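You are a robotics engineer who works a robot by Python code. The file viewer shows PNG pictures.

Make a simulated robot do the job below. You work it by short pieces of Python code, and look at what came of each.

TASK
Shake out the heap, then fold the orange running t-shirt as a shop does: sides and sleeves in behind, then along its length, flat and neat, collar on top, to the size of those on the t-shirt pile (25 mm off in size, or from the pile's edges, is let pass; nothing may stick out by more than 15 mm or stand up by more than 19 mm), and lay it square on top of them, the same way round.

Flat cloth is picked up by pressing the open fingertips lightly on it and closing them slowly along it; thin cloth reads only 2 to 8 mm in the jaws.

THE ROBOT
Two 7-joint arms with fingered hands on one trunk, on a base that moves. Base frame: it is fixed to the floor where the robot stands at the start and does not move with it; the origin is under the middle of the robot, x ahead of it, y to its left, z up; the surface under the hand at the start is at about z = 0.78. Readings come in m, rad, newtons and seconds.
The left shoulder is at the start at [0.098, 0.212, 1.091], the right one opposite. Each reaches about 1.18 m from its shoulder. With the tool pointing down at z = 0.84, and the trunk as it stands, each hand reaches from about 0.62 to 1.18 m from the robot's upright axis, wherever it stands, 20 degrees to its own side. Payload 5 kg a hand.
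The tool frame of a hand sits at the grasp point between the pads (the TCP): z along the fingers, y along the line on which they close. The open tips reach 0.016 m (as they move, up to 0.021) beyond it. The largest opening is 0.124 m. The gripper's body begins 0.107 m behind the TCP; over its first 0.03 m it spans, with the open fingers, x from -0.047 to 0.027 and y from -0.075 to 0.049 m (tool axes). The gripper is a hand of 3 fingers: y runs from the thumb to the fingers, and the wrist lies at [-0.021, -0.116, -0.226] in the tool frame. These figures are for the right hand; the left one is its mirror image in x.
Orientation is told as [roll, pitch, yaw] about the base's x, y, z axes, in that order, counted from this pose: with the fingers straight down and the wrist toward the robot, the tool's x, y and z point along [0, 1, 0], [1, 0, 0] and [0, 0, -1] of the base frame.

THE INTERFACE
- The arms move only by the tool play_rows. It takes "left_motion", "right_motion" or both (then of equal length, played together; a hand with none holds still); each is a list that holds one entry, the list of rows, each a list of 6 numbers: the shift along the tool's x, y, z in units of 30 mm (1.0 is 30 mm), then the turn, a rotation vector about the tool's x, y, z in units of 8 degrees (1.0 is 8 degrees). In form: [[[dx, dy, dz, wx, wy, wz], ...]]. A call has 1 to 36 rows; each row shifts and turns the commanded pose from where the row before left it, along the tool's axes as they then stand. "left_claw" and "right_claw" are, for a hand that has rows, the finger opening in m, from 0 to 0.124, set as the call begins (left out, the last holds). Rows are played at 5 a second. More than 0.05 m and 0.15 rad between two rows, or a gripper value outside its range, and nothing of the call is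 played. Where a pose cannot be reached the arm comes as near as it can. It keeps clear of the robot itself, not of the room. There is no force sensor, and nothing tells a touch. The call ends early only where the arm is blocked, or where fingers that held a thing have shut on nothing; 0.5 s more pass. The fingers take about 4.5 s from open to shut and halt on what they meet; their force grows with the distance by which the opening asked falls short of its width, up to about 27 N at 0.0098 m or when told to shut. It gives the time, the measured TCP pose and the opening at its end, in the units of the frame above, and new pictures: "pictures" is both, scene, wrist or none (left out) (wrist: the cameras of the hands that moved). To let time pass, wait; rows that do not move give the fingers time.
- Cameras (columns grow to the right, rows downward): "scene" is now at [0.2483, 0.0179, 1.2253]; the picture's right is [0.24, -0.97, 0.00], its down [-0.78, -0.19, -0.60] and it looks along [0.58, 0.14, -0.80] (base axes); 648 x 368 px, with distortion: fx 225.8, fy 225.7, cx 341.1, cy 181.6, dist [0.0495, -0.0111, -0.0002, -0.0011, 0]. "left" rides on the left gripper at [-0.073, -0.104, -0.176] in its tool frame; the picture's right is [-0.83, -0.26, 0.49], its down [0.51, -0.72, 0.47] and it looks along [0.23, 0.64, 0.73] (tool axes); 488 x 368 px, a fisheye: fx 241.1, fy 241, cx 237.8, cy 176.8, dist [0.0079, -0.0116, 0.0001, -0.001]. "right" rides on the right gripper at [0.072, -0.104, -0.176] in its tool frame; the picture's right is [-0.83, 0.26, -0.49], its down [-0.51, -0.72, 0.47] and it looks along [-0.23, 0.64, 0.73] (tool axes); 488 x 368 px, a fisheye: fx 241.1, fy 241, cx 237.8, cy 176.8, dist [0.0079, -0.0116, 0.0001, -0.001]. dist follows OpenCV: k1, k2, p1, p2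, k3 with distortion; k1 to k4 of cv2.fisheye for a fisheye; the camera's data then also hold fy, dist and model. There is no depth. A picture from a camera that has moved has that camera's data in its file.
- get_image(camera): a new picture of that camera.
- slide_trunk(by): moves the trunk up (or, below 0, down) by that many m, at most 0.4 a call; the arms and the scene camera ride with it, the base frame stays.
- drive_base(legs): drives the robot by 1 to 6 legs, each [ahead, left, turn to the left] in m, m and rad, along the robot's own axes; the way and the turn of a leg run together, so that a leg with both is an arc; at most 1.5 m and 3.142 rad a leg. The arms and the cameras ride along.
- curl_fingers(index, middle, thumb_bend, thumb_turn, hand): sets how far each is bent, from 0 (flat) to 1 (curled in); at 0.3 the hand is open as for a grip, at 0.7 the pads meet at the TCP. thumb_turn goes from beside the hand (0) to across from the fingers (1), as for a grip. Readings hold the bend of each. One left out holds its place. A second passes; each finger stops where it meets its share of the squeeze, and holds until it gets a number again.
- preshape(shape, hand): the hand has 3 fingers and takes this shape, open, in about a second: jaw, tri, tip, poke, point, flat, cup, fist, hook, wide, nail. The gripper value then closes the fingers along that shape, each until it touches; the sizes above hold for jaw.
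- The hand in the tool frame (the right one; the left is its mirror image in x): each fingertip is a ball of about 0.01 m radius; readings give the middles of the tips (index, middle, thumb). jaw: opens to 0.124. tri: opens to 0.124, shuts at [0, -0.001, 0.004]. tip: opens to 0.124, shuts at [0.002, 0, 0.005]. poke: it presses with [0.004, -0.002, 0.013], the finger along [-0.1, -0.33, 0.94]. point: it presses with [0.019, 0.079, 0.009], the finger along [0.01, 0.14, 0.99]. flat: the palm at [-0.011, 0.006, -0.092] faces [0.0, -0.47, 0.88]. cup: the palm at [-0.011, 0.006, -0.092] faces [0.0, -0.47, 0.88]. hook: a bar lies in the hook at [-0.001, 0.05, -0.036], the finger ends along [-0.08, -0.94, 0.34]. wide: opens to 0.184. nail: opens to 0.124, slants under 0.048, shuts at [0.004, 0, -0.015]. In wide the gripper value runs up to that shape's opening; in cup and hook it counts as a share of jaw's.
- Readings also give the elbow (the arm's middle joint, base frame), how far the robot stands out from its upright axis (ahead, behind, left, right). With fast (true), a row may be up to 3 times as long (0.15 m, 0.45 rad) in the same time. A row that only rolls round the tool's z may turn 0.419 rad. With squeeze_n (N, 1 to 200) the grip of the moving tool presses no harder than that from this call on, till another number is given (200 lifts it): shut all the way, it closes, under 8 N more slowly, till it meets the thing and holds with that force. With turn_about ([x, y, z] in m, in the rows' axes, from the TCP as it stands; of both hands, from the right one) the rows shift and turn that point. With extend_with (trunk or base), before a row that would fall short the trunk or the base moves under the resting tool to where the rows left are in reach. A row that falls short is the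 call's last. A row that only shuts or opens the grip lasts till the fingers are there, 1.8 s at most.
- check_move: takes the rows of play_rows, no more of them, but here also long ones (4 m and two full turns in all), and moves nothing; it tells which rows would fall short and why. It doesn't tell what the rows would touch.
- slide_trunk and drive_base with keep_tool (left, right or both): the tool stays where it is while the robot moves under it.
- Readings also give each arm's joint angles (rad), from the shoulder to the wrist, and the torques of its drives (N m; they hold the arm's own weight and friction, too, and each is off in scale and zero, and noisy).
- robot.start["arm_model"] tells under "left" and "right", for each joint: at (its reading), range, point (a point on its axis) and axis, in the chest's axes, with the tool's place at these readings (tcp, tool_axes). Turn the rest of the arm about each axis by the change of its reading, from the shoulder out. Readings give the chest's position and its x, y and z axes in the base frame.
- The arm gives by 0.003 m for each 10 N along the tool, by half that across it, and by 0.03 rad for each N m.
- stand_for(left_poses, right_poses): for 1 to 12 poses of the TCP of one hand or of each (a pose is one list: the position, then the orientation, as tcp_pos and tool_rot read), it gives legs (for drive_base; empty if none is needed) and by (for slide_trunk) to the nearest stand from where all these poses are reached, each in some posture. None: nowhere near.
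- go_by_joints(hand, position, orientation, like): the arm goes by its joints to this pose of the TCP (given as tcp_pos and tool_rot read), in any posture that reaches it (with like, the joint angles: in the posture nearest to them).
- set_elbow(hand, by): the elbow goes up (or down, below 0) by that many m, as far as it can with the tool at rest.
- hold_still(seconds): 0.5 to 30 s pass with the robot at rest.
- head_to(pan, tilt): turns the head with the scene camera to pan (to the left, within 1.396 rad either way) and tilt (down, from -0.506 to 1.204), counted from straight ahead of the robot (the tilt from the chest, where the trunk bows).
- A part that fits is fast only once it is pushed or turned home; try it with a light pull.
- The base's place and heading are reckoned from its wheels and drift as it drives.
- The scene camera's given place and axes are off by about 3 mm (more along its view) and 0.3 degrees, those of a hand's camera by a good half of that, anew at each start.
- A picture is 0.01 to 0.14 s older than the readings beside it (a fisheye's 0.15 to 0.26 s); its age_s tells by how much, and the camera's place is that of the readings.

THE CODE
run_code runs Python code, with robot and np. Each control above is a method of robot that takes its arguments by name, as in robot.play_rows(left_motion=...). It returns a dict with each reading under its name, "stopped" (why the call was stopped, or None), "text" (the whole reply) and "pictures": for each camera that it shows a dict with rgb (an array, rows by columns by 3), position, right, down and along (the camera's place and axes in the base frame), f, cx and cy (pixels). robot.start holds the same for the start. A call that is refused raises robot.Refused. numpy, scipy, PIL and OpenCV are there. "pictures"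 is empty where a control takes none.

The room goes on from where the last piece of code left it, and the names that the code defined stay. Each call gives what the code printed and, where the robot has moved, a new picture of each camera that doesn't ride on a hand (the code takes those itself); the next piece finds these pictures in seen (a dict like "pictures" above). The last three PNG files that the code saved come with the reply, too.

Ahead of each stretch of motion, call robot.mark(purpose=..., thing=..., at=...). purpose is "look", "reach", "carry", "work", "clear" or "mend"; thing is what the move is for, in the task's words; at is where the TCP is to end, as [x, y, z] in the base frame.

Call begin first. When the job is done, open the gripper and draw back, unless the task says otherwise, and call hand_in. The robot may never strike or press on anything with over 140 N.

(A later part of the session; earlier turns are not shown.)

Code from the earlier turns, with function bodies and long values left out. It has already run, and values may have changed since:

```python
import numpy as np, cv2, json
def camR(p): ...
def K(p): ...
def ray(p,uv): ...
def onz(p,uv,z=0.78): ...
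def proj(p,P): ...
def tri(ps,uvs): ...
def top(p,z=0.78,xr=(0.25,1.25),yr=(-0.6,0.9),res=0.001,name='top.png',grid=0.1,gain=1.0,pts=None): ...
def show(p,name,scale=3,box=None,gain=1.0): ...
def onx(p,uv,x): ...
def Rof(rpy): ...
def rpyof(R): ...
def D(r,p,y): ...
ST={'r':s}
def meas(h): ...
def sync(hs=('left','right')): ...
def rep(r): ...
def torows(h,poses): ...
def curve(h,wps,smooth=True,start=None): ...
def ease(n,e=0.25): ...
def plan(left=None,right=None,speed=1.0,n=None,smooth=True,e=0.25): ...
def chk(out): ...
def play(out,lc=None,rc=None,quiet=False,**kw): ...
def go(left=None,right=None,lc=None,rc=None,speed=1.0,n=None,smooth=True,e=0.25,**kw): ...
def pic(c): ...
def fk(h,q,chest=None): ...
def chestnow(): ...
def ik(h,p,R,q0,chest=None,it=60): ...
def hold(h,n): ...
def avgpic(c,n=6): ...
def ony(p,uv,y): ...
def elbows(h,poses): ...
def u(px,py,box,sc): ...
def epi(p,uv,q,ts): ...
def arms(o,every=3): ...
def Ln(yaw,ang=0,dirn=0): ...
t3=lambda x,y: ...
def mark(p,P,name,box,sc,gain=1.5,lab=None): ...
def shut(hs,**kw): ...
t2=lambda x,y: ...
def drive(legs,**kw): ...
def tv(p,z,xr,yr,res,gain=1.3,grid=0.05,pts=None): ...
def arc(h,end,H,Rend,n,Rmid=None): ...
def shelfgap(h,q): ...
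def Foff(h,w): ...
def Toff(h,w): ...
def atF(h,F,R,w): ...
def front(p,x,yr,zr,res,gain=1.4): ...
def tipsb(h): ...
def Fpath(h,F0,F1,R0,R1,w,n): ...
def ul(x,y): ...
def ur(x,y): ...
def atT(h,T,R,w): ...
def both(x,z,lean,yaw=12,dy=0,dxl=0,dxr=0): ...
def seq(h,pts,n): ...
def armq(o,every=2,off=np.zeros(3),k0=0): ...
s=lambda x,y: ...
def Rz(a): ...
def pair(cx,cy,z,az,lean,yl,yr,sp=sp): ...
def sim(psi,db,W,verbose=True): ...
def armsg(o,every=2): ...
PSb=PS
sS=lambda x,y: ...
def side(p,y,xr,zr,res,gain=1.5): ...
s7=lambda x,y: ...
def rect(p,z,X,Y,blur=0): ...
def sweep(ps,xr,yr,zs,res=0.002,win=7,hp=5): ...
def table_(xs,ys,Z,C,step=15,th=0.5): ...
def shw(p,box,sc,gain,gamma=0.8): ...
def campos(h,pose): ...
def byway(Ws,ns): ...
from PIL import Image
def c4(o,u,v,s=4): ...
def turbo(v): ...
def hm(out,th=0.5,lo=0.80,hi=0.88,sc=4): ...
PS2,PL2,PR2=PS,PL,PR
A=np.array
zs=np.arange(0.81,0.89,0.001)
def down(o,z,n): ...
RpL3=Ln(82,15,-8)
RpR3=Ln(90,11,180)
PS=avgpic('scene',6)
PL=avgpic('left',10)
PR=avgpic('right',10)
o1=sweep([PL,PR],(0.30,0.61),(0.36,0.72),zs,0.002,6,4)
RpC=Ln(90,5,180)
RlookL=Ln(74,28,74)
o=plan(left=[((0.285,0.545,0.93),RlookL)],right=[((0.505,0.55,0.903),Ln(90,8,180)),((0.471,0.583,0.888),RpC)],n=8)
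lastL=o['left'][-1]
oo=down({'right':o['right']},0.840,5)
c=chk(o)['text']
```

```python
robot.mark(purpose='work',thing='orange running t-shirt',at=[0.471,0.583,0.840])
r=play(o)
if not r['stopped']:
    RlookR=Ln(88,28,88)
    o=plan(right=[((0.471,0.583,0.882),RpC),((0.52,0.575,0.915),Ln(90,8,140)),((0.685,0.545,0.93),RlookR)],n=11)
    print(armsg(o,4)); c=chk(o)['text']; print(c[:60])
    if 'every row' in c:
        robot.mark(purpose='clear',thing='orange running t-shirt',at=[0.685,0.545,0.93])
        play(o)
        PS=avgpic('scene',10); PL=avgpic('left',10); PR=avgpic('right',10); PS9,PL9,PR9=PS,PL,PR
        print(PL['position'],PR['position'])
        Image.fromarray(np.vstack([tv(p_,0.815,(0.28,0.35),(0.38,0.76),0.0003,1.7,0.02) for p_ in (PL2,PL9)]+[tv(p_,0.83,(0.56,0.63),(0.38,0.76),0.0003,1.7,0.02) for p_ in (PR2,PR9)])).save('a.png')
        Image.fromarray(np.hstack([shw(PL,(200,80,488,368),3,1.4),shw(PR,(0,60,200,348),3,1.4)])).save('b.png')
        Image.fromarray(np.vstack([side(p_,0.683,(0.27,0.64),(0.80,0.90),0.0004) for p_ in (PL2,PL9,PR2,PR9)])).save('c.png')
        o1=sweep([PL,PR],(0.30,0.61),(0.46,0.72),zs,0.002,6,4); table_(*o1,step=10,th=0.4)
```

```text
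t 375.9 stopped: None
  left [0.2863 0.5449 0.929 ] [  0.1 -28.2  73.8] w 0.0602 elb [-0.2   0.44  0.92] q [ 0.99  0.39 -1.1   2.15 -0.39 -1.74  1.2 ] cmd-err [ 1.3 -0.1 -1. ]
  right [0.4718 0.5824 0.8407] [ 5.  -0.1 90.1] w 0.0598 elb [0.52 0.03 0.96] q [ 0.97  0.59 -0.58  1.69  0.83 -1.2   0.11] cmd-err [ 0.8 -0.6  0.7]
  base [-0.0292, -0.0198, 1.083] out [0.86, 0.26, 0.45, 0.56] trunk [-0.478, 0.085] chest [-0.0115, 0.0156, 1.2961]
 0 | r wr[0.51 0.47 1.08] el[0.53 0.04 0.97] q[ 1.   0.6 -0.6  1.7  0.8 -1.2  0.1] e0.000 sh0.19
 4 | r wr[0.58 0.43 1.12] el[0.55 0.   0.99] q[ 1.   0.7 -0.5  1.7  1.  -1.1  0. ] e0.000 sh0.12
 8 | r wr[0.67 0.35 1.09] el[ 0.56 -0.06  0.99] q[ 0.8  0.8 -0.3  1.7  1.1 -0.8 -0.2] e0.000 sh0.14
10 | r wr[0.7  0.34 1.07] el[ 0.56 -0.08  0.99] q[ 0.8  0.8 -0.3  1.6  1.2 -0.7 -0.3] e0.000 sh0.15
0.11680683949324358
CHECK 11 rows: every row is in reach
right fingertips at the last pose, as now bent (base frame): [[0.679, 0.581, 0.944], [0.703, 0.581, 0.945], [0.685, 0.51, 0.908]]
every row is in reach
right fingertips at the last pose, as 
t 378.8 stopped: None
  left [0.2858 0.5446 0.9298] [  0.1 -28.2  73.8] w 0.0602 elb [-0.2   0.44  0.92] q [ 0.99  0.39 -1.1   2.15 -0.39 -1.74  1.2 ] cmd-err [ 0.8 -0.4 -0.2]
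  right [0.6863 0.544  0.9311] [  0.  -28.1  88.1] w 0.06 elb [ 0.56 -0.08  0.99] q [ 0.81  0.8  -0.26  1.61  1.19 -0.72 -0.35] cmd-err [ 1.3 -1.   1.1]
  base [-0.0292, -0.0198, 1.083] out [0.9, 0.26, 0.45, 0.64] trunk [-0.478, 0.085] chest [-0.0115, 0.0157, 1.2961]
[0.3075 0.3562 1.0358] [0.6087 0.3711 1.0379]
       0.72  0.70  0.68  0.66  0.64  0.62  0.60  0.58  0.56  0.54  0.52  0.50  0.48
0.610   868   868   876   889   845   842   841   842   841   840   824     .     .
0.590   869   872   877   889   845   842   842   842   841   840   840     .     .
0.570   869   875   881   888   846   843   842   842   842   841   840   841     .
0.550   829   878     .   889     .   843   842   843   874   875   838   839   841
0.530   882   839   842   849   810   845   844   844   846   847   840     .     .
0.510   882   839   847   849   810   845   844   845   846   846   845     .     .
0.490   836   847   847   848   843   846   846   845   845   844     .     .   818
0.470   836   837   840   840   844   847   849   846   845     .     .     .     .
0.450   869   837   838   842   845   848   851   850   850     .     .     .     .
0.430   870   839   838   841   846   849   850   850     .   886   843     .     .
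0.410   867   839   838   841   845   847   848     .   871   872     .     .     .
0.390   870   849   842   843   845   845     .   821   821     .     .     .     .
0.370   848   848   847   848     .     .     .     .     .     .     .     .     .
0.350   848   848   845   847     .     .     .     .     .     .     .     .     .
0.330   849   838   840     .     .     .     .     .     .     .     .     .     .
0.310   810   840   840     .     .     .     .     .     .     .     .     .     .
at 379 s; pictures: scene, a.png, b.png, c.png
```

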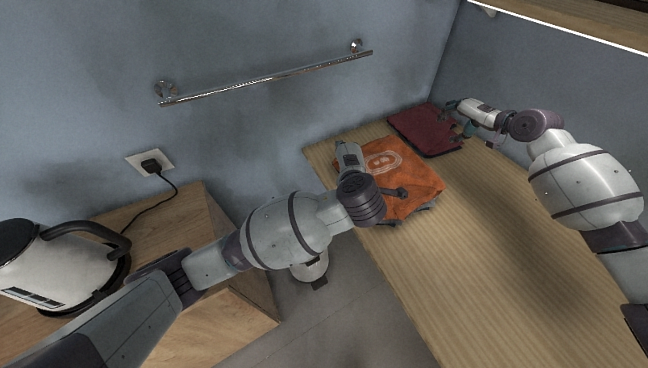

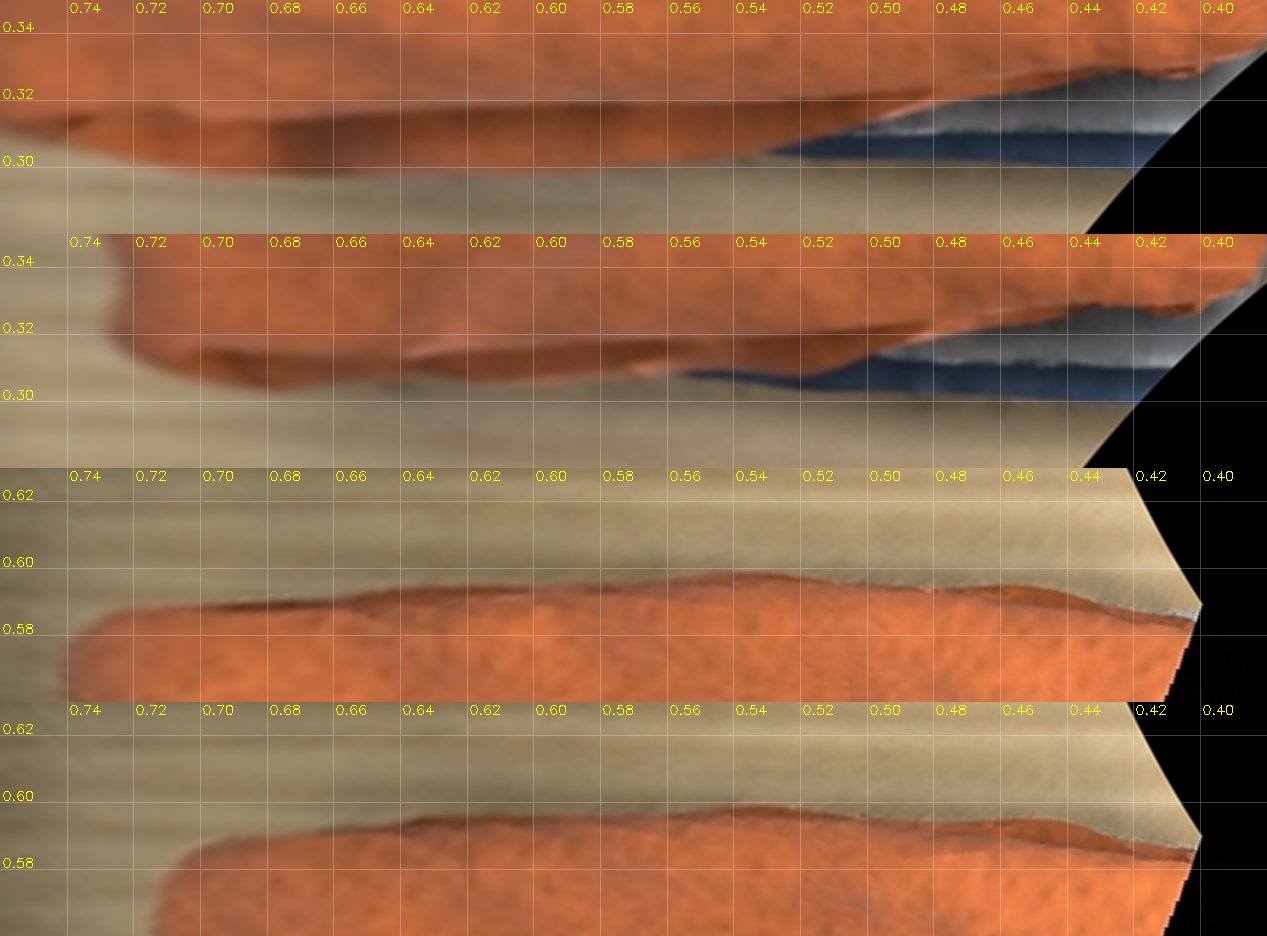

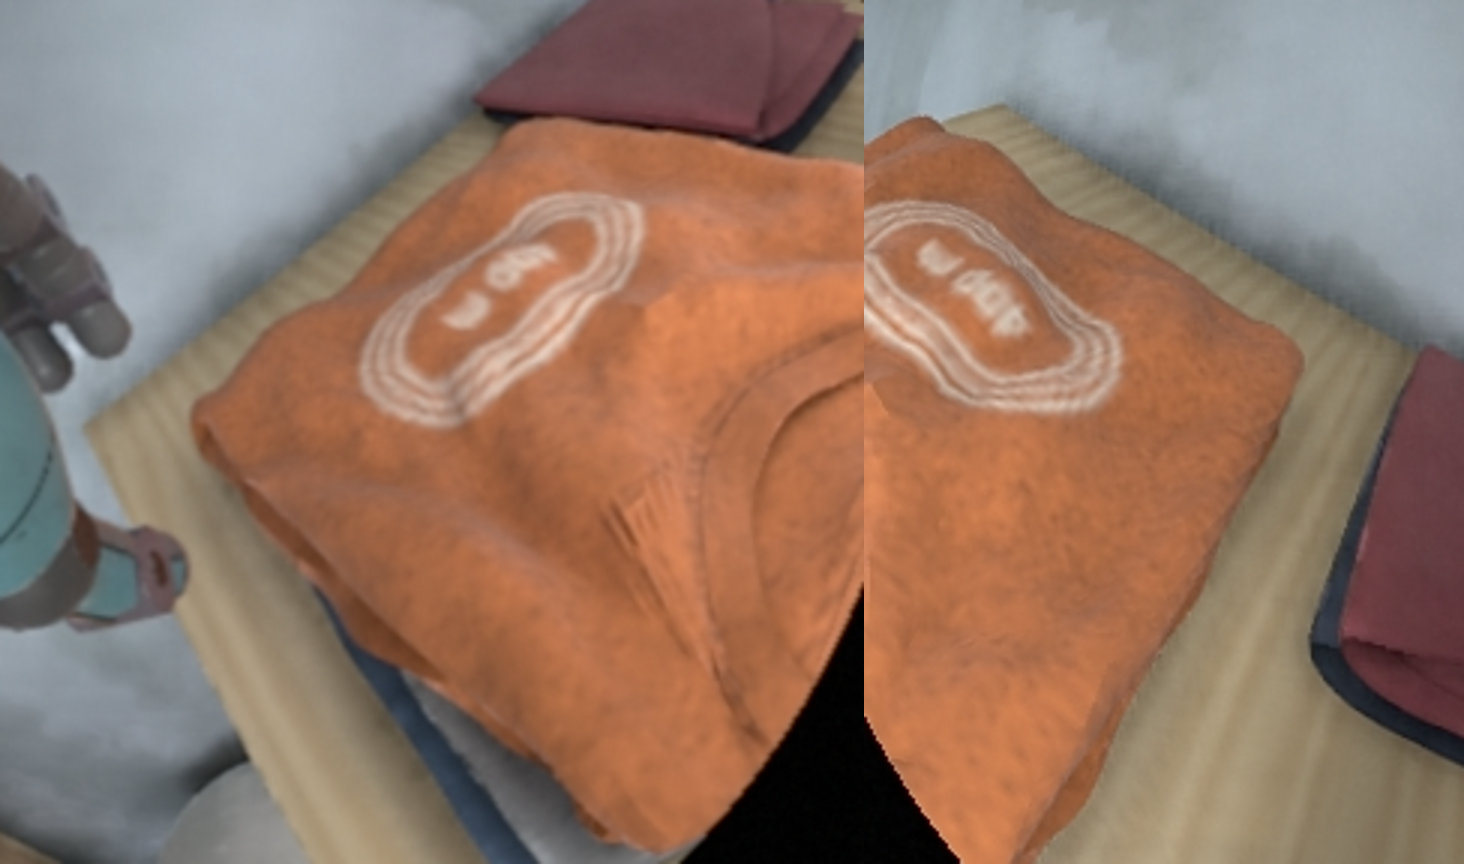

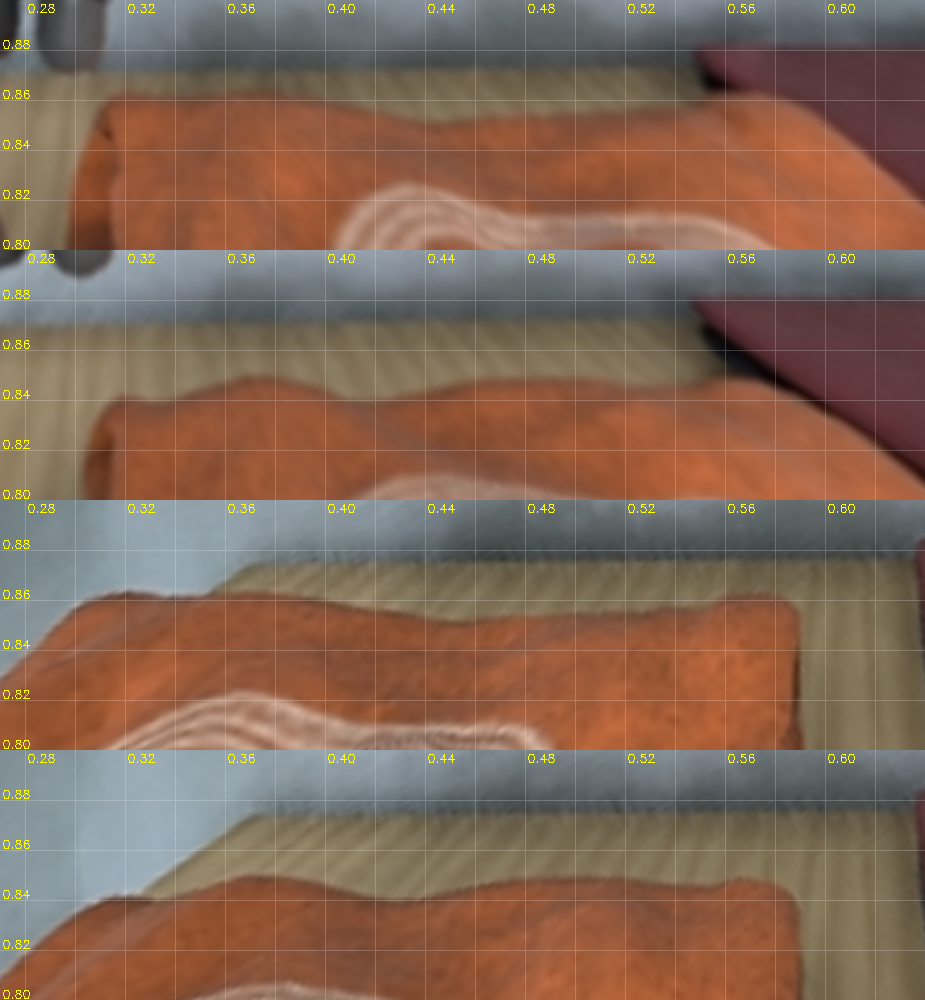

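```python
RtL=Ln(96,22,0); RtR=Ln(84,20,180)
o=plan(left=[((0.277,0.625,0.875),Ln(92,22,15)),((0.279,0.638,0.823),RtL)],right=[((0.625,0.570,0.880),Ln(85,20,165)),((0.619,0.575,0.825),RtR)],n=9)
for h,p1 in (('left',(0.306,0.638,0.823)),('right',(0.596,0.575,0.825))):
    p0,R0=o[h][-1]; p0=np.array(p0); o[h].append((p0,R0))
    for t in np.linspace(0,1,6)[1:]: o[h].append((p0+(A(p1)-p0)*t,R0))
print(armsg(o,3)); c=chk(o)['text']; print(c[:260])
TL=np.array(ST['r']['left_fingertips']); TR=np.array(ST['r']['right_fingertips'])
for a,b in zip(o['left'],o['right']):
    t=np.array(a[0])+TL@a[1].T; u=np.array(b[0])+TR@b[1].T; print(t[:,0].round(3),t[:,2].round(3),'|',u[:,0].round(3),u[:,2].round(3))
```

```text
0 | l wr[0.21 0.36 1.08] el[-0.2   0.44  0.92] q[ 1.   0.4 -1.1  2.1 -0.4 -1.7  1.2] e0.000 sh0.44 | r wr[0.7  0.34 1.08] el[ 0.56 -0.07  0.99] q[ 0.8  0.8 -0.3  1.6  1.2 -0.8 -0.3] e0.000 sh0.14
 3 | l wr[0.19 0.43 1.09] el[-0.21  0.43  0.91] q[ 0.9  0.4 -0.9  2.1 -0.2 -1.7  1.3] e0.000 sh0.45 | r wr[0.69 0.39 1.09] el[ 0.57 -0.02  1.  ] q[ 1.   0.7 -0.4  1.5  1.2 -1.  -0.2] e0.000 sh0.13
 6 | l wr[0.18 0.5  1.06] el[-0.22  0.41  0.9 ] q[ 0.9  0.4 -0.7  2.   0.  -1.6  1.4] e0.000 sh0.47 | r wr[0.71 0.44 1.07] el[0.56 0.03 1.01] q[ 1.1  0.7 -0.4  1.4  1.2 -1.2 -0.1] e0.000 sh0.16
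 9 | l wr[0.19 0.52 1.03] el[-0.22  0.4   0.89] q[ 0.8  0.4 -0.7  1.9  0.1 -1.5  1.5] e0.000 sh0.48 | r wr[0.7  0.46 1.03] el[0.55 0.04 1.  ] q[ 1.1  0.6 -0.5  1.3  1.2 -1.2 -0.1] e0.000 sh0.18
12 | l wr[0.2  0.52 1.03] el[-0.2   0.4   0.89] q[ 0.9  0.3 -0.7  1.9  0.  -1.5  1.5] e0.000 sh0.46 | r wr[0.69 0.46 1.03] el[0.55 0.04 1.  ] q[ 1.1  0.6 -0.5  1.3  1.2 -1.2 -0.1] e0.000 sh0.18
14 | l wr[0.21 0.52 1.03] el[-0.19  0.4   0.89] q[ 0.9  0.3 -0.7  1.8  0.  -1.5  1.5] e0.000 sh0.45 | r wr[0.68 0.46 1.03] el[0.55 0.04 0.99] q[ 1.   0.6 -0.5  1.3  1.2 -1.2 -0.1] e0.000 sh0.19
0.13152642511866047
CHECK 15 rows: every row is in reach
left fingertips at the last pose, as now bent (base frame): [[0.313, 0.678, 0.82], [0.29, 0.675, 0.811], [0.312, 0.597, 0.822]]
right fingertips at the last pose, as now bent (base frame): [[0.591, 0.614, 0.822], [0.614, 0.612, 0.814], [0.591, 0.533, 0.823]]
every row is in reach
left fingertips at the last pose, as now bent (base frame): [[0.313, 0.678, 0.82], [0.29, 0.675, 0.811], [0.312, 0.597, 0.822]]
right fingertips at the last pose, as now bent (base frame): [[0.591, 0.614, 0.822], [0.614, 0.612, 0.814], [0
[0.301 0.278 0.275] [0.943 0.942 0.909] | [0.671 0.695 0.675] [0.943 0.942 0.908]
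[0.297 0.273 0.274] [0.939 0.936 0.908] | [0.659 0.683 0.661] [0.938 0.936 0.907]
[0.293 0.27  0.275] [0.93  0.926 0.903] | [0.647 0.671 0.648] [0.929 0.926 0.904]
[0.29  0.267 0.276] [0.918 0.913 0.897] | [0.637 0.661 0.637] [0.918 0.913 0.898]
[0.287 0.265 0.277] [0.904 0.897 0.887] | [0.629 0.652 0.628] [0.904 0.898 0.889]
[0.285 0.263 0.279] [0.888 0.88  0.876] | [0.622 0.645 0.621] [0.889 0.881 0.879]
[0.284 0.262 0.28 ] [0.868 0.859 0.862] | [0.617 0.64  0.616] [0.868 0.86  0.864]
[0.284 0.262 0.283] [0.836 0.828 0.836] | [0.614 0.637 0.614] [0.838 0.829 0.837]
[0.284 0.262 0.284] [0.82  0.811 0.822] | [0.613 0.636 0.613] [0.822 0.813 0.823]
[0.284 0.262 0.284] [0.82  0.811 0.822] | [0.613 0.636 0.613] [0.822 0.813 0.823]
[0.29  0.268 0.289] [0.82  0.811 0.822] | [0.609 0.631 0.608] [0.822 0.813 0.823]
[0.295 0.273 0.295] [0.82  0.811 0.822] | [0.604 0.627 0.603] [0.822 0.813 0.823]
[0.301 0.279 0.3  ] [0.82  0.811 0.822] | [0.6   0.622 0.599] [0.822 0.813 0.823]
[0.306 0.284 0.305] [0.82  0.811 0.822] | [0.595 0.618 0.594] [0.822 0.813 0.823]
[0.311 0.289 0.311] [0.82  0.811 0.822] | [0.59  0.613 0.59 ] [0.822 0.813 0.823]
at 379 s; pictures: scene
```

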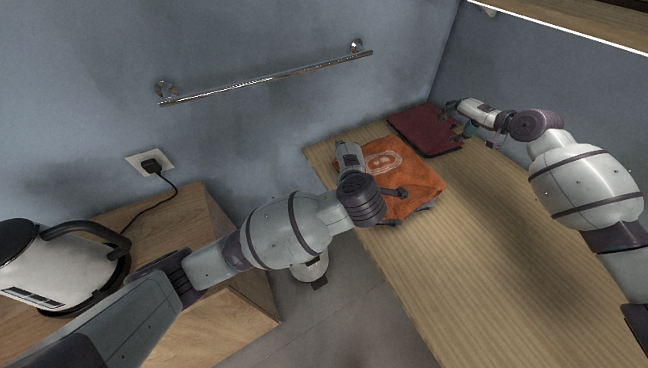

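```python
robot.mark(purpose='work',thing='orange running t-shirt',at=[0.306,0.638,0.823])
r=play(o)
PLq=avgpic('left',2); PRq=avgpic('right',2)
if not r['stopped']:
    o=plan(left=[((0.284,0.638,0.827),RtL),((0.277,0.625,0.875),Ln(92,22,15)),((0.285,0.545,0.93),RlookL)],right=[((0.616,0.575,0.829),RtR),((0.627,0.570,0.880),Ln(85,20,165)),((0.685,0.545,0.93),RlookR)],n=12)
    print(armsg(o,4)); c=chk(o)['text']; print(c[:60])
    for a,b in zip(o['left'][:6],o['right'][:6]): print(np.round(a[0],3),np.round(b[0],3))
Image.fromarray(np.hstack([shw(PLq,(160,40,488,368),2.2,1.4),shw(PRq,(0,40,328,368),2.2,1.4)])).save('a.png')
```

```text
t 382.3 stopped: None
  left [0.3073 0.6379 0.8225] [-21.8   2.3  95.5] w 0.0602 elb [-0.19  0.4   0.89] q [ 0.87  0.32 -0.73  1.83  0.04 -1.51  1.47] cmd-err [ 1.3 -0.1 -0.5]
  right [0.5968 0.5739 0.8259] [19.9  2.  84.5] w 0.0602 elb [0.55 0.04 0.99] q [ 1.04  0.64 -0.49  1.34  1.19 -1.16 -0.09] cmd-err [ 0.8 -1.1  0.9]
  base [-0.0292, -0.0198, 1.083] out [0.91, 0.26, 0.42, 0.58] trunk [-0.478, 0.085] chest [-0.0114, 0.0155, 1.2963]
 0 | l wr[0.2  0.52 1.03] el[-0.2   0.4   0.89] q[ 0.9  0.3 -0.7  1.9  0.  -1.5  1.5] e0.000 sh0.46 | r wr[0.69 0.46 1.03] el[0.55 0.04 1.  ] q[ 1.1  0.6 -0.5  1.3  1.2 -1.2 -0.1] e0.000 sh0.18
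 4 | l wr[0.19 0.46 1.08] el[-0.22  0.42  0.91] q[ 0.9  0.4 -0.8  2.  -0.1 -1.6  1.4] e0.000 sh0.46 | r wr[0.71 0.42 1.09] el[0.56 0.   1.  ] q[ 1.   0.7 -0.4  1.4  1.2 -1.1 -0.1] e0.000 sh0.14
 8 | l wr[0.2  0.39 1.09] el[-0.21  0.44  0.92] q[ 1.   0.4 -1.   2.1 -0.3 -1.7  1.3] e0.000 sh0.44 | r wr[0.7  0.36 1.09] el[ 0.56 -0.05  1.  ] q[ 0.9  0.8 -0.3  1.6  1.2 -0.9 -0.2] e0.000 sh0.13
11 | l wr[0.21 0.35 1.07] el[-0.2   0.44  0.92] q[ 1.   0.4 -1.1  2.2 -0.4 -1.7  1.2] e0.000 sh0.44 | r wr[0.7  0.34 1.07] el[ 0.56 -0.07  0.99] q[ 0.8  0.8 -0.3  1.6  1.2 -0.7 -0.3] e0.000 sh0.15
0.13135419706946688
CHECK 12 rows: every row is in reach
left fingertips at the last pose, as now bent (base frame): [[0.304, 0.578, 0.944], [0.281, 0.584, 0.944], [0.277, 0.511, 0.908]]
right fingertips at the last pose, as now bent (base frame): [[0.679, 0.581, 0.944], [0.703, 0.581, 0.945], [0.685, 0.509, 0.908]]
every row is in reach
left fingertips at the last pose, as n
[0.293 0.638 0.824] [0.608 0.575 0.826]
[0.282 0.637 0.831] [0.619 0.575 0.834]
[0.278 0.63  0.861] [0.623 0.572 0.862]
[0.277 0.622 0.88 ] [0.628 0.569 0.883]
[0.277 0.613 0.892] [0.635 0.567 0.894]
[0.277 0.604 0.902] [0.642 0.564 0.904]
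at 382 s; pictures: scene, a.png
```

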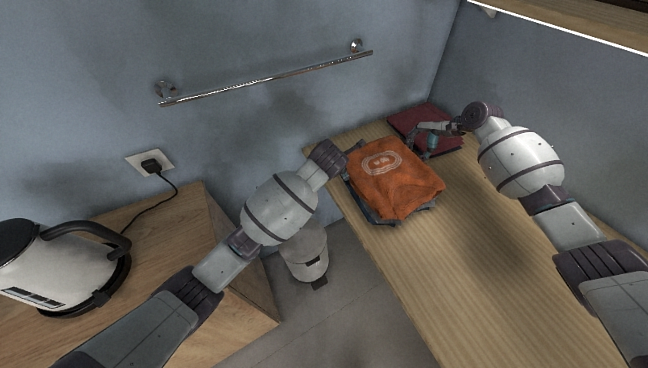

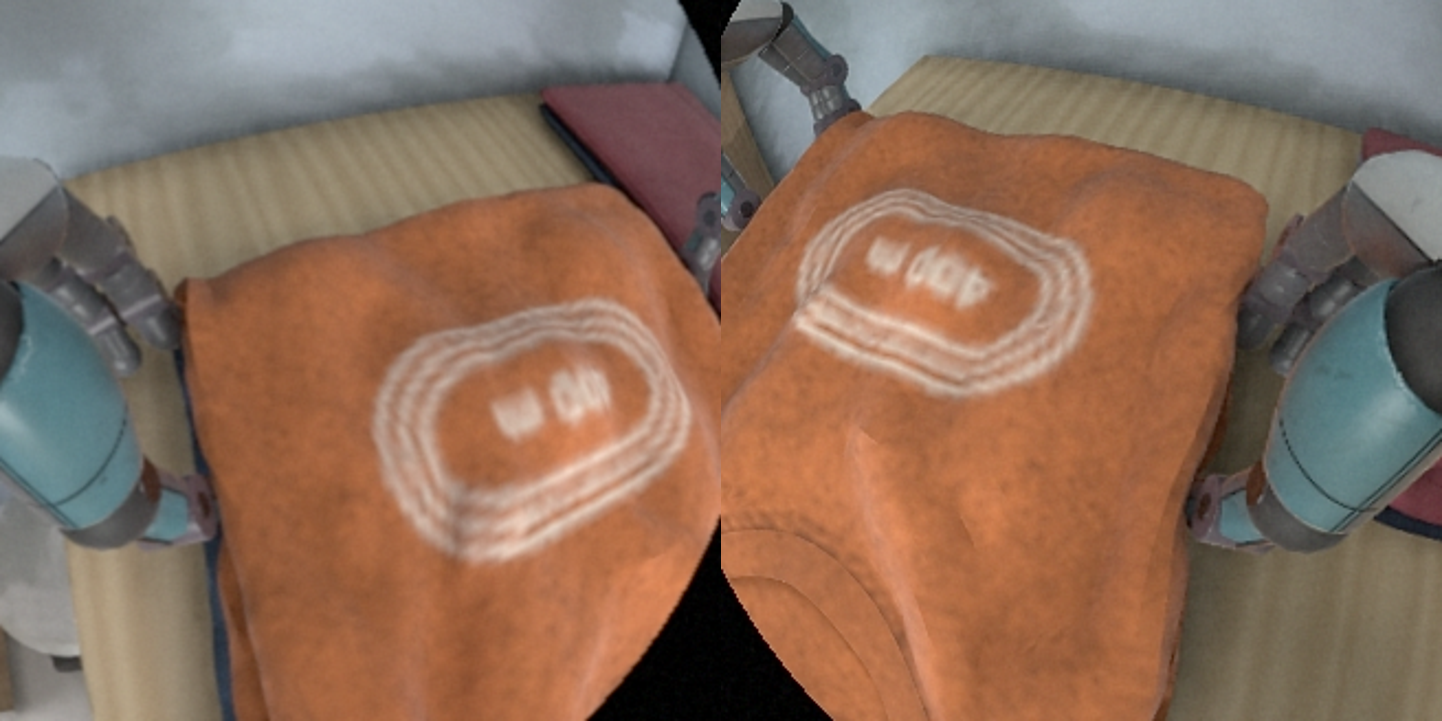

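```python
PSq=avgpic('scene',6)
robot.mark(purpose='clear',thing='orange running t-shirt',at=[0.285,0.545,0.93])
play(o)
PS=avgpic('scene',10); PL=avgpic('left',10); PR=avgpic('right',10); PS10,PL10,PR10=PS,PL,PR
print(PL['position'],PR['position'])
Image.fromarray(np.vstack([tv(p_,0.815,(0.28,0.35),(0.38,0.76),0.0003,1.7,0.02) for p_ in (PL9,PL10)]+[tv(p_,0.83,(0.56,0.63),(0.38,0.76),0.0003,1.7,0.02) for p_ in (PR9,PR10)])).save('a.png')
Image.fromarray(np.hstack([shw(PL,(200,80,488,368),3,1.4),shw(PR,(0,60,200,348),3,1.4)])).save('b.png')
Image.fromarray(np.vstack([side(p_,0.683,(0.27,0.64),(0.80,0.90),0.0004) for p_ in (PL9,PL10,PR10,PS10)])).save('c.png')
o1=sweep([PL,PR],(0.30,0.61),(0.46,0.72),zs,0.002,6,4); table_(*o1,step=10,th=0.4)
```

```text
t 385.3 stopped: None
  left [0.2857 0.5448 0.9301] [ -0.3 -27.9  74. ] w 0.06 elb [-0.2   0.44  0.92] q [ 0.99  0.39 -1.09  2.15 -0.38 -1.74  1.2 ] cmd-err [ 0.7 -0.2  0.1]
  right [0.6856 0.5435 0.9309] [  0.1 -28.1  87.7] w 0.0602 elb [ 0.56 -0.08  0.99] q [ 0.8   0.79 -0.26  1.62  1.18 -0.72 -0.34] cmd-err [ 0.6 -1.5  0.9]
  base [-0.0292, -0.0198, 1.083] out [0.9, 0.26, 0.45, 0.64] trunk [-0.478, 0.085] chest [-0.0115, 0.0158, 1.2959]
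[0.3066 0.3569 1.0371] [0.6073 0.3708 1.0376]
       0.72  0.70  0.68  0.66  0.64  0.62  0.60  0.58  0.56  0.54  0.52  0.50  0.48
0.610   868   868   877   889   845   843   843   842   843   842   841     .     .
0.590   868   870   876   847   845   843   843   843   843   842   841     .     .
0.570   873   875   880   887   846   844   843   843   843   843   841   842     .
0.550   885   879   881   889     .   843   843   843   874   875     .   840     .
0.530   882   840   841     .   810   845   844   844   847   848   849   840     .
0.510   830   839     .   850   844   844   844   845   847   848   847     .     .
0.490   849   848   848   850   841   844   845   846   846   845     .     .   817
0.470   848   848   848   849   840   889   847   846   845     .     .     .     .
0.450   873   841   843   846   843   846   850   850   848     .     .     .     .
0.430   872   841   881   887   846   848   849   847   838   840   843     .     .
0.410   866   868   875   889   847   848   848     .   870     .     .     .     .
0.390   866   842   841   844   846   846     .   821   820     .     .     .     .
0.370   849   849   850   851     .     .     .     .     .     .     .     .     .
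0.350   858   849   849   860     .     .     .     .     .     .     .     .     .
0.330   840     .   860     .     .     .     .     .     .     .     .     .     .
0.310   815   815   845     .     .     .     .     .     .     .     .     .     .
at 385 s; pictures: scene, a.png, b.png, c.png
```

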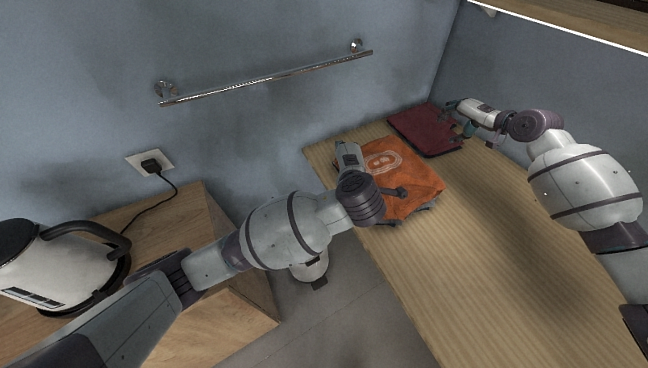

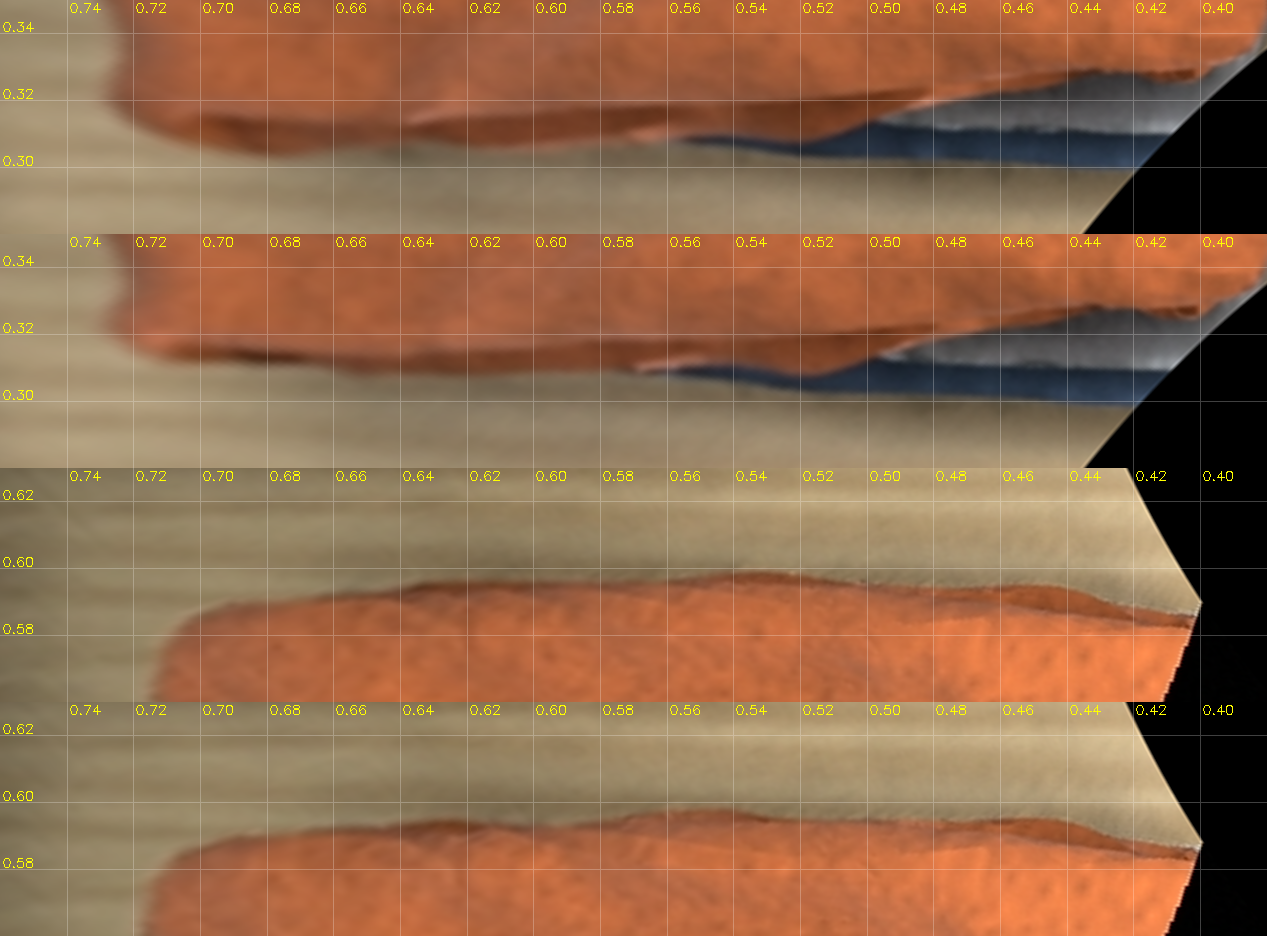

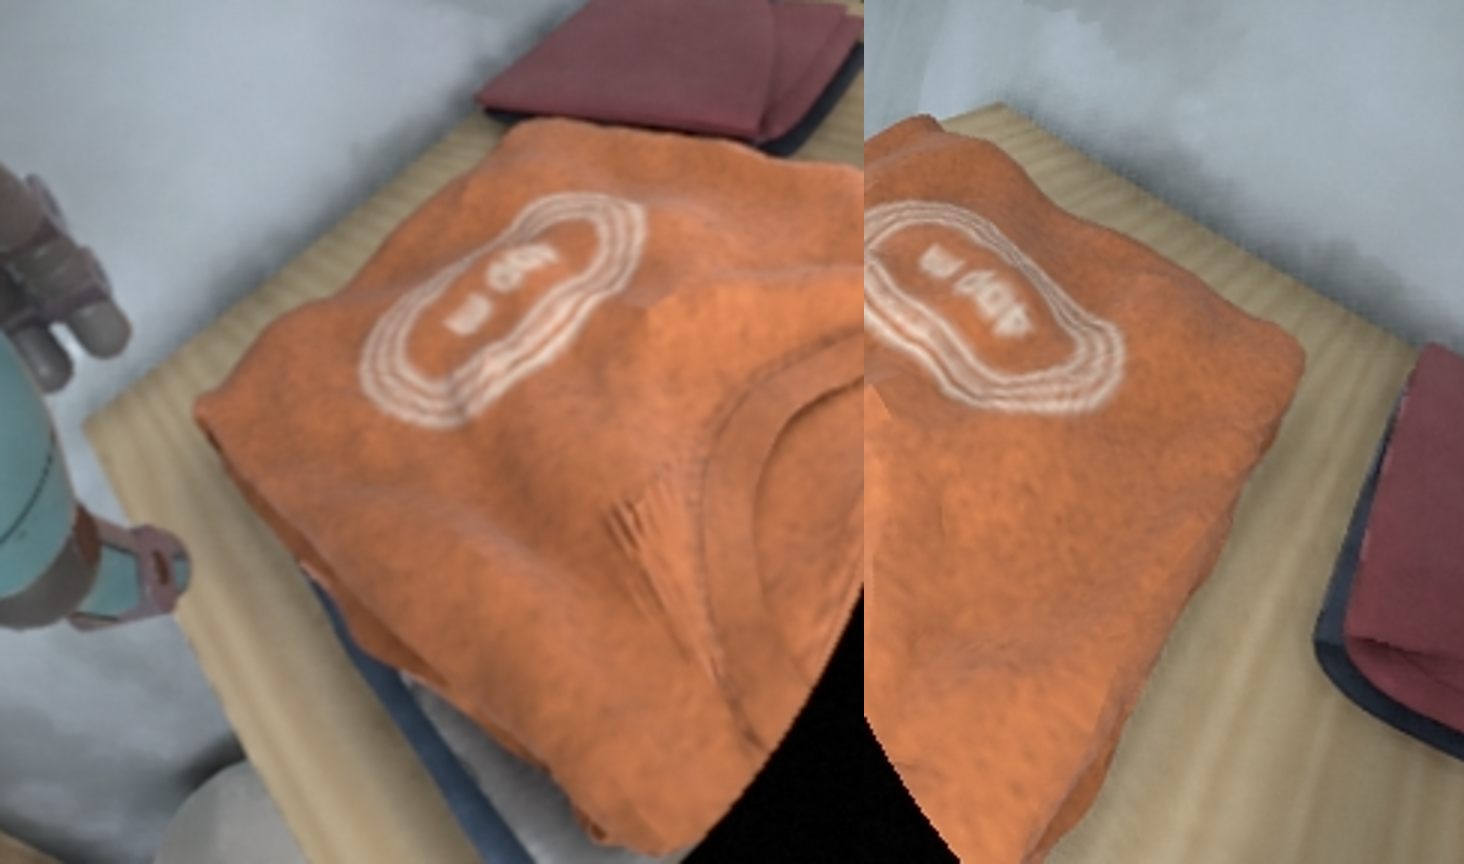

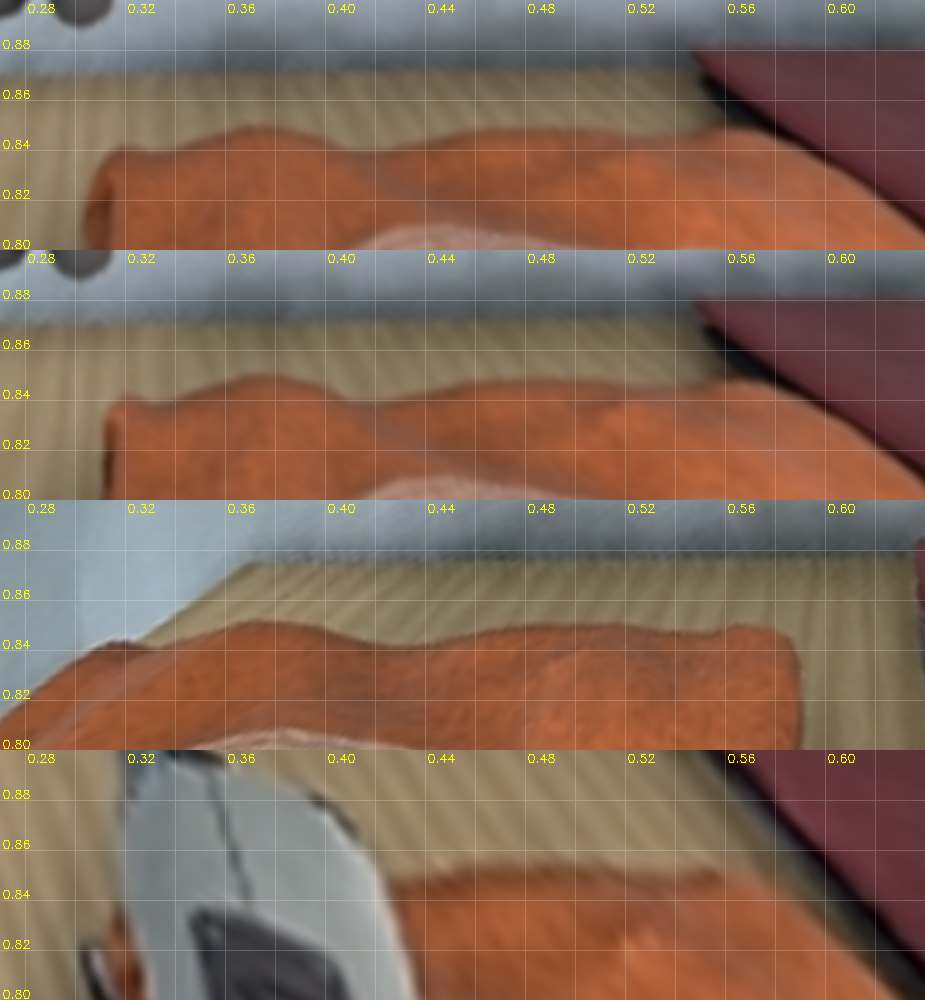

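```python
print('kettle handle',[onz(PS,uv,z).round(3) for uv,z in (((130,243),0.88),((130,243),0.80),((100,225),0.95))])
for pl_,Rl_ in (((0.205,0.50,0.96),Ln(70,30,70)),((0.20,0.47,0.95),Ln(65,35,65))):
    o=plan(left=[(pl_,Rl_)],right=[((0.60,0.27,0.96),Ln(82,26,82))],n=11)
    print(armsg(o,5)); c=chk(o)['text']; print(c[:60])
```

```text
kettle handle [array([[-0.296,  0.616,  0.88 ]]), array([[-0.347,  0.682,  0.8  ]]), array([[-0.312,  0.64 ,  0.95 ]])]
 0 | l wr[0.2  0.35 1.08] el[-0.2   0.44  0.92] q[ 1.   0.4 -1.1  2.2 -0.4 -1.7  1.2] e0.000 sh0.44 | r wr[0.69 0.32 1.08] el[ 0.56 -0.09  0.99] q[ 0.8  0.8 -0.2  1.7  1.2 -0.7 -0.3] e0.000 sh0.15
 5 | l wr[0.15 0.33 1.09] el[-0.24  0.44  0.92] q[ 1.   0.5 -1.1  2.3 -0.4 -1.8  1.2] e0.000 sh0.48 | r wr[0.64 0.19 1.1 ] el[ 0.55 -0.24  1.03] q[ 0.3  1.   0.   2.   1.1 -0.7 -0.1] e0.000 sh0.13
10 | l wr[0.11 0.31 1.1 ] el[-0.28  0.44  0.93] q[ 0.9  0.5 -1.1  2.4 -0.4 -1.8  1.2] e0.000 sh0.52 | r wr[0.59 0.07 1.11] el[ 0.48 -0.36  1.05] q[-0.2  0.9  0.5  2.2  1.1 -0.7 -0.1] e0.000 sh0.12
0.12417083396688033
CHECK 11 rows: every row is in reach
left fingertips at the last pose, as now bent (base frame): [[0.226, 0.532, 0.976], [0.203, 0.539, 0.975], [0.195, 0.467, 0.937]]
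right fingertips at the last pose, as now bent (base frame): [[0.598, 0.307, 0.973], [0.622, 0.304, 0.973], [0.596, 0.234, 0.938]]
every row is in reach
left fingertips at the last pose, as n
 0 | l wr[0.2  0.35 1.07] el[-0.2   0.44  0.92] q[ 1.   0.4 -1.1  2.2 -0.4 -1.7  1.2] e0.000 sh0.44 | r wr[0.69 0.32 1.08] el[ 0.56 -0.09  0.99] q[ 0.8  0.8 -0.2  1.7  1.2 -0.7 -0.3] e0.000 sh0.15
 5 | l wr[0.14 0.31 1.07] el[-0.26  0.44  0.92] q[ 0.9  0.5 -1.2  2.3 -0.5 -1.7  1.2] e0.000 sh0.50 | r wr[0.64 0.19 1.1 ] el[ 0.55 -0.24  1.03] q[ 0.3  1.   0.   2.   1.1 -0.7 -0.1] e0.000 sh0.13
10 | l wr[0.09 0.28 1.07] el[-0.31  0.43  0.93] q[ 0.9  0.6 -1.2  2.5 -0.5 -1.7  1.2] e0.000 sh0.55 | r wr[0.59 0.07 1.11] el[ 0.48 -0.36  1.05] q[-0.2  0.9  0.5  2.2  1.1 -0.7 -0.1] e0.000 sh0.12
0.12417083396688033
CHECK 11 rows: every row is in reach
left fingertips at the last pose, as now bent (base frame): [[0.223, 0.498, 0.969], [0.201, 0.507, 0.968], [0.188, 0.44, 0.924]]
right fingertips at the last pose, as now bent (base frame): [[0.598, 0.307, 0.973], [0.622, 0.304, 0.973], [0.596, 0.234, 0.938]]
every row is in reach
left fingertips at the last pose, as n
at 385 s; pictures: scene
```

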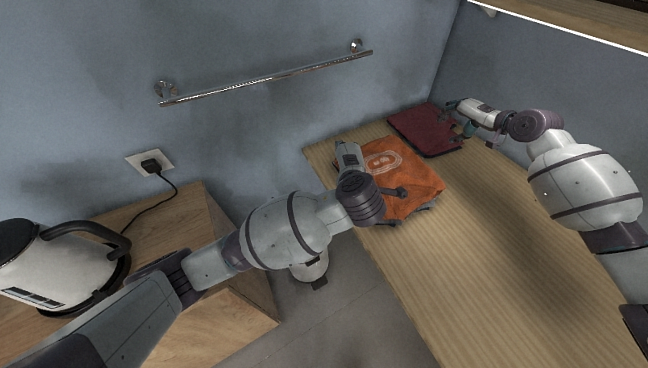

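```python
o=plan(left=[((0.225,0.515,0.975),Ln(72,28,72))],right=[((0.60,0.31,0.965),Ln(82,26,82))],n=11)
print(armsg(o,5)); c=chk(o)['text']; print(c[:60])
if 'every row' in c:
    robot.mark(purpose='clear',thing='orange running t-shirt',at=[0.225,0.515,0.975])
    play(o,lc=0.11,rc=0.11)
    PS=avgpic('scene',10); PL=avgpic('left',10); PR=avgpic('right',10); PS11,PL11,PR11=PS,PL,PR
    print(PL['position'],PR['position'])
    Image.fromarray(np.hstack([shw(PS,(310,110,470,250),5,1.2),shw(PR,(0,50,250,283),3,1.4)[:700] if False else np.pad(shw(PR,(0,50,250,283),3,1.4),((0,1),(0,0),(0,0)))[:700]])).save('a.png')
    Image.fromarray(np.hstack([tv(PSb,0.803,(0.27,0.64),(0.32,0.76),0.0007,1.3),tv(PS,0.842,(0.27,0.64),(0.32,0.76),0.0007,1.3)])).save('b.png')
    o1=sweep([PS,PL10,PR],(0.30,0.61),(0.36,0.72),zs,0.002,6,4); table_(*o1,step=10,th=0.35)
    o2=sweep([PS,PR],(0.30,0.61),(0.36,0.72),zs,0.002,6,4)
    Image.fromarray(np.hstack([hm(o1,0.35,0.82,0.88),hm(o2,0.45,0.82,0.88)])).save('c.png')
```

```text
0 | l wr[0.2  0.35 1.08] el[-0.2   0.44  0.92] q[ 1.   0.4 -1.1  2.2 -0.4 -1.7  1.2] e0.000 sh0.44 | r wr[0.69 0.33 1.08] el[ 0.56 -0.09  0.99] q[ 0.8  0.8 -0.2  1.6  1.2 -0.7 -0.3] e0.000 sh0.15
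 5 | l wr[0.17 0.34 1.1 ] el[-0.22  0.44  0.93] q[ 1.   0.4 -1.1  2.3 -0.4 -1.8  1.2] e0.000 sh0.46 | r wr[0.64 0.21 1.1 ] el[ 0.55 -0.22  1.02] q[ 0.4  1.  -0.   2.   1.1 -0.7 -0.1] e0.000 sh0.13
10 | l wr[0.14 0.32 1.12] el[-0.24  0.45  0.93] q[ 1.   0.5 -1.1  2.4 -0.3 -1.8  1.1] e0.000 sh0.48 | r wr[0.59 0.11 1.12] el[ 0.5  -0.32  1.04] q[-0.   1.   0.4  2.2  1.  -0.7  0. ] e0.000 sh0.12
0.11950779792599286
CHECK 11 rows: every row is in reach
left fingertips at the last pose, as now bent (base frame): [[0.245, 0.548, 0.989], [0.222, 0.554, 0.989], [0.215, 0.481, 0.953]]
right fingertips at the last pose, as now bent (base frame): [[0.598, 0.347, 0.978], [0.622, 0.344, 0.978], [0.596, 0.274, 0.944]]
every row is in reach
left fingertips at the last pose, as n
t 387.9 stopped: None
  left [0.2265 0.515  0.9743] [ -0.1 -28.1  72. ] w 0.1093 elb [-0.24  0.45  0.93] q [ 0.98  0.48 -1.07  2.36 -0.35 -1.83  1.14] cmd-err [ 1.5  0.  -0.7]
  right [0.601  0.3086 0.9656] [  0.1 -26.2  82.2] w 0.1109 elb [ 0.5  -0.32  1.04] q [-0.02  0.97  0.36  2.22  1.06 -0.69 -0.  ] cmd-err [ 1.  -1.4  0.6]
  base [-0.0292, -0.0198, 1.083] out [0.67, 0.26, 0.49, 0.71] trunk [-0.478, 0.085] chest [-0.0113, 0.0156, 1.2958]
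[0.2415 0.3259 1.0809] [0.5068 0.1482 1.0783]
       0.72  0.70  0.68  0.66  0.64  0.62  0.60  0.58  0.56  0.54  0.52  0.50  0.48  0.46  0.44  0.42  0.40  0.38
0.610   870     .     .     .     .   810     .     .     .   821   823   825   832     .     .     .     .     .
0.590     .     .     .     .     .     .     .     .     .   822   823     .     .     .     .     .     .     .
0.570     .     .     .     .     .     .   832   833     .     .     .     .     .     .     .     .     .     .
0.550   879   836     .     .     .   840   840   841   843     .   835   834     .     .     .     .     .     .
0.530   882   840     .   847   848   844   843   843   845   845   838   837     .   815     .     .     .     .
0.510     .   841   844   846   838   840   843   844   844   845   843   844   810   831   833     .     .     .
0.490     .   841   842   842   838   839   843   843   842   840   841   844   844   825     .     .     .     .
0.470   839   840   839   838   841     .   848   847   845   842   842   845   829   829     .     .     .     .
0.450   842   842   834   837   843   846   848   847   846   841   841   841   829   830     .     .     .     .
0.430   829   829   831     .   845   847   847   846   846   842   841   842   834   835     .     .     .     .
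0.410     .   831   833     .   845   845   846   845   845   845   845   844   846   840   854     .     .     .
0.390     .     .   847   848   844   843   842   842   840   842   844   838   844   851   888     .     .     .
0.370     .     .   848     .     .   842   842   842   840   840   842   839   851   881   882   881     .     .
0.350     .     .     .     .     .     .   843   842   841   866   867     .   880   880   882     .     .   810
0.330     .     .     .     .     .     .     .     .     .     .     .     .     .     .     .     .     .   810
0.310     .     .     .   826     .     .     .     .   853   819   820     .   812     .     .     .     .     .
at 388 s; pictures: scene, a.png, b.png, c.png
```

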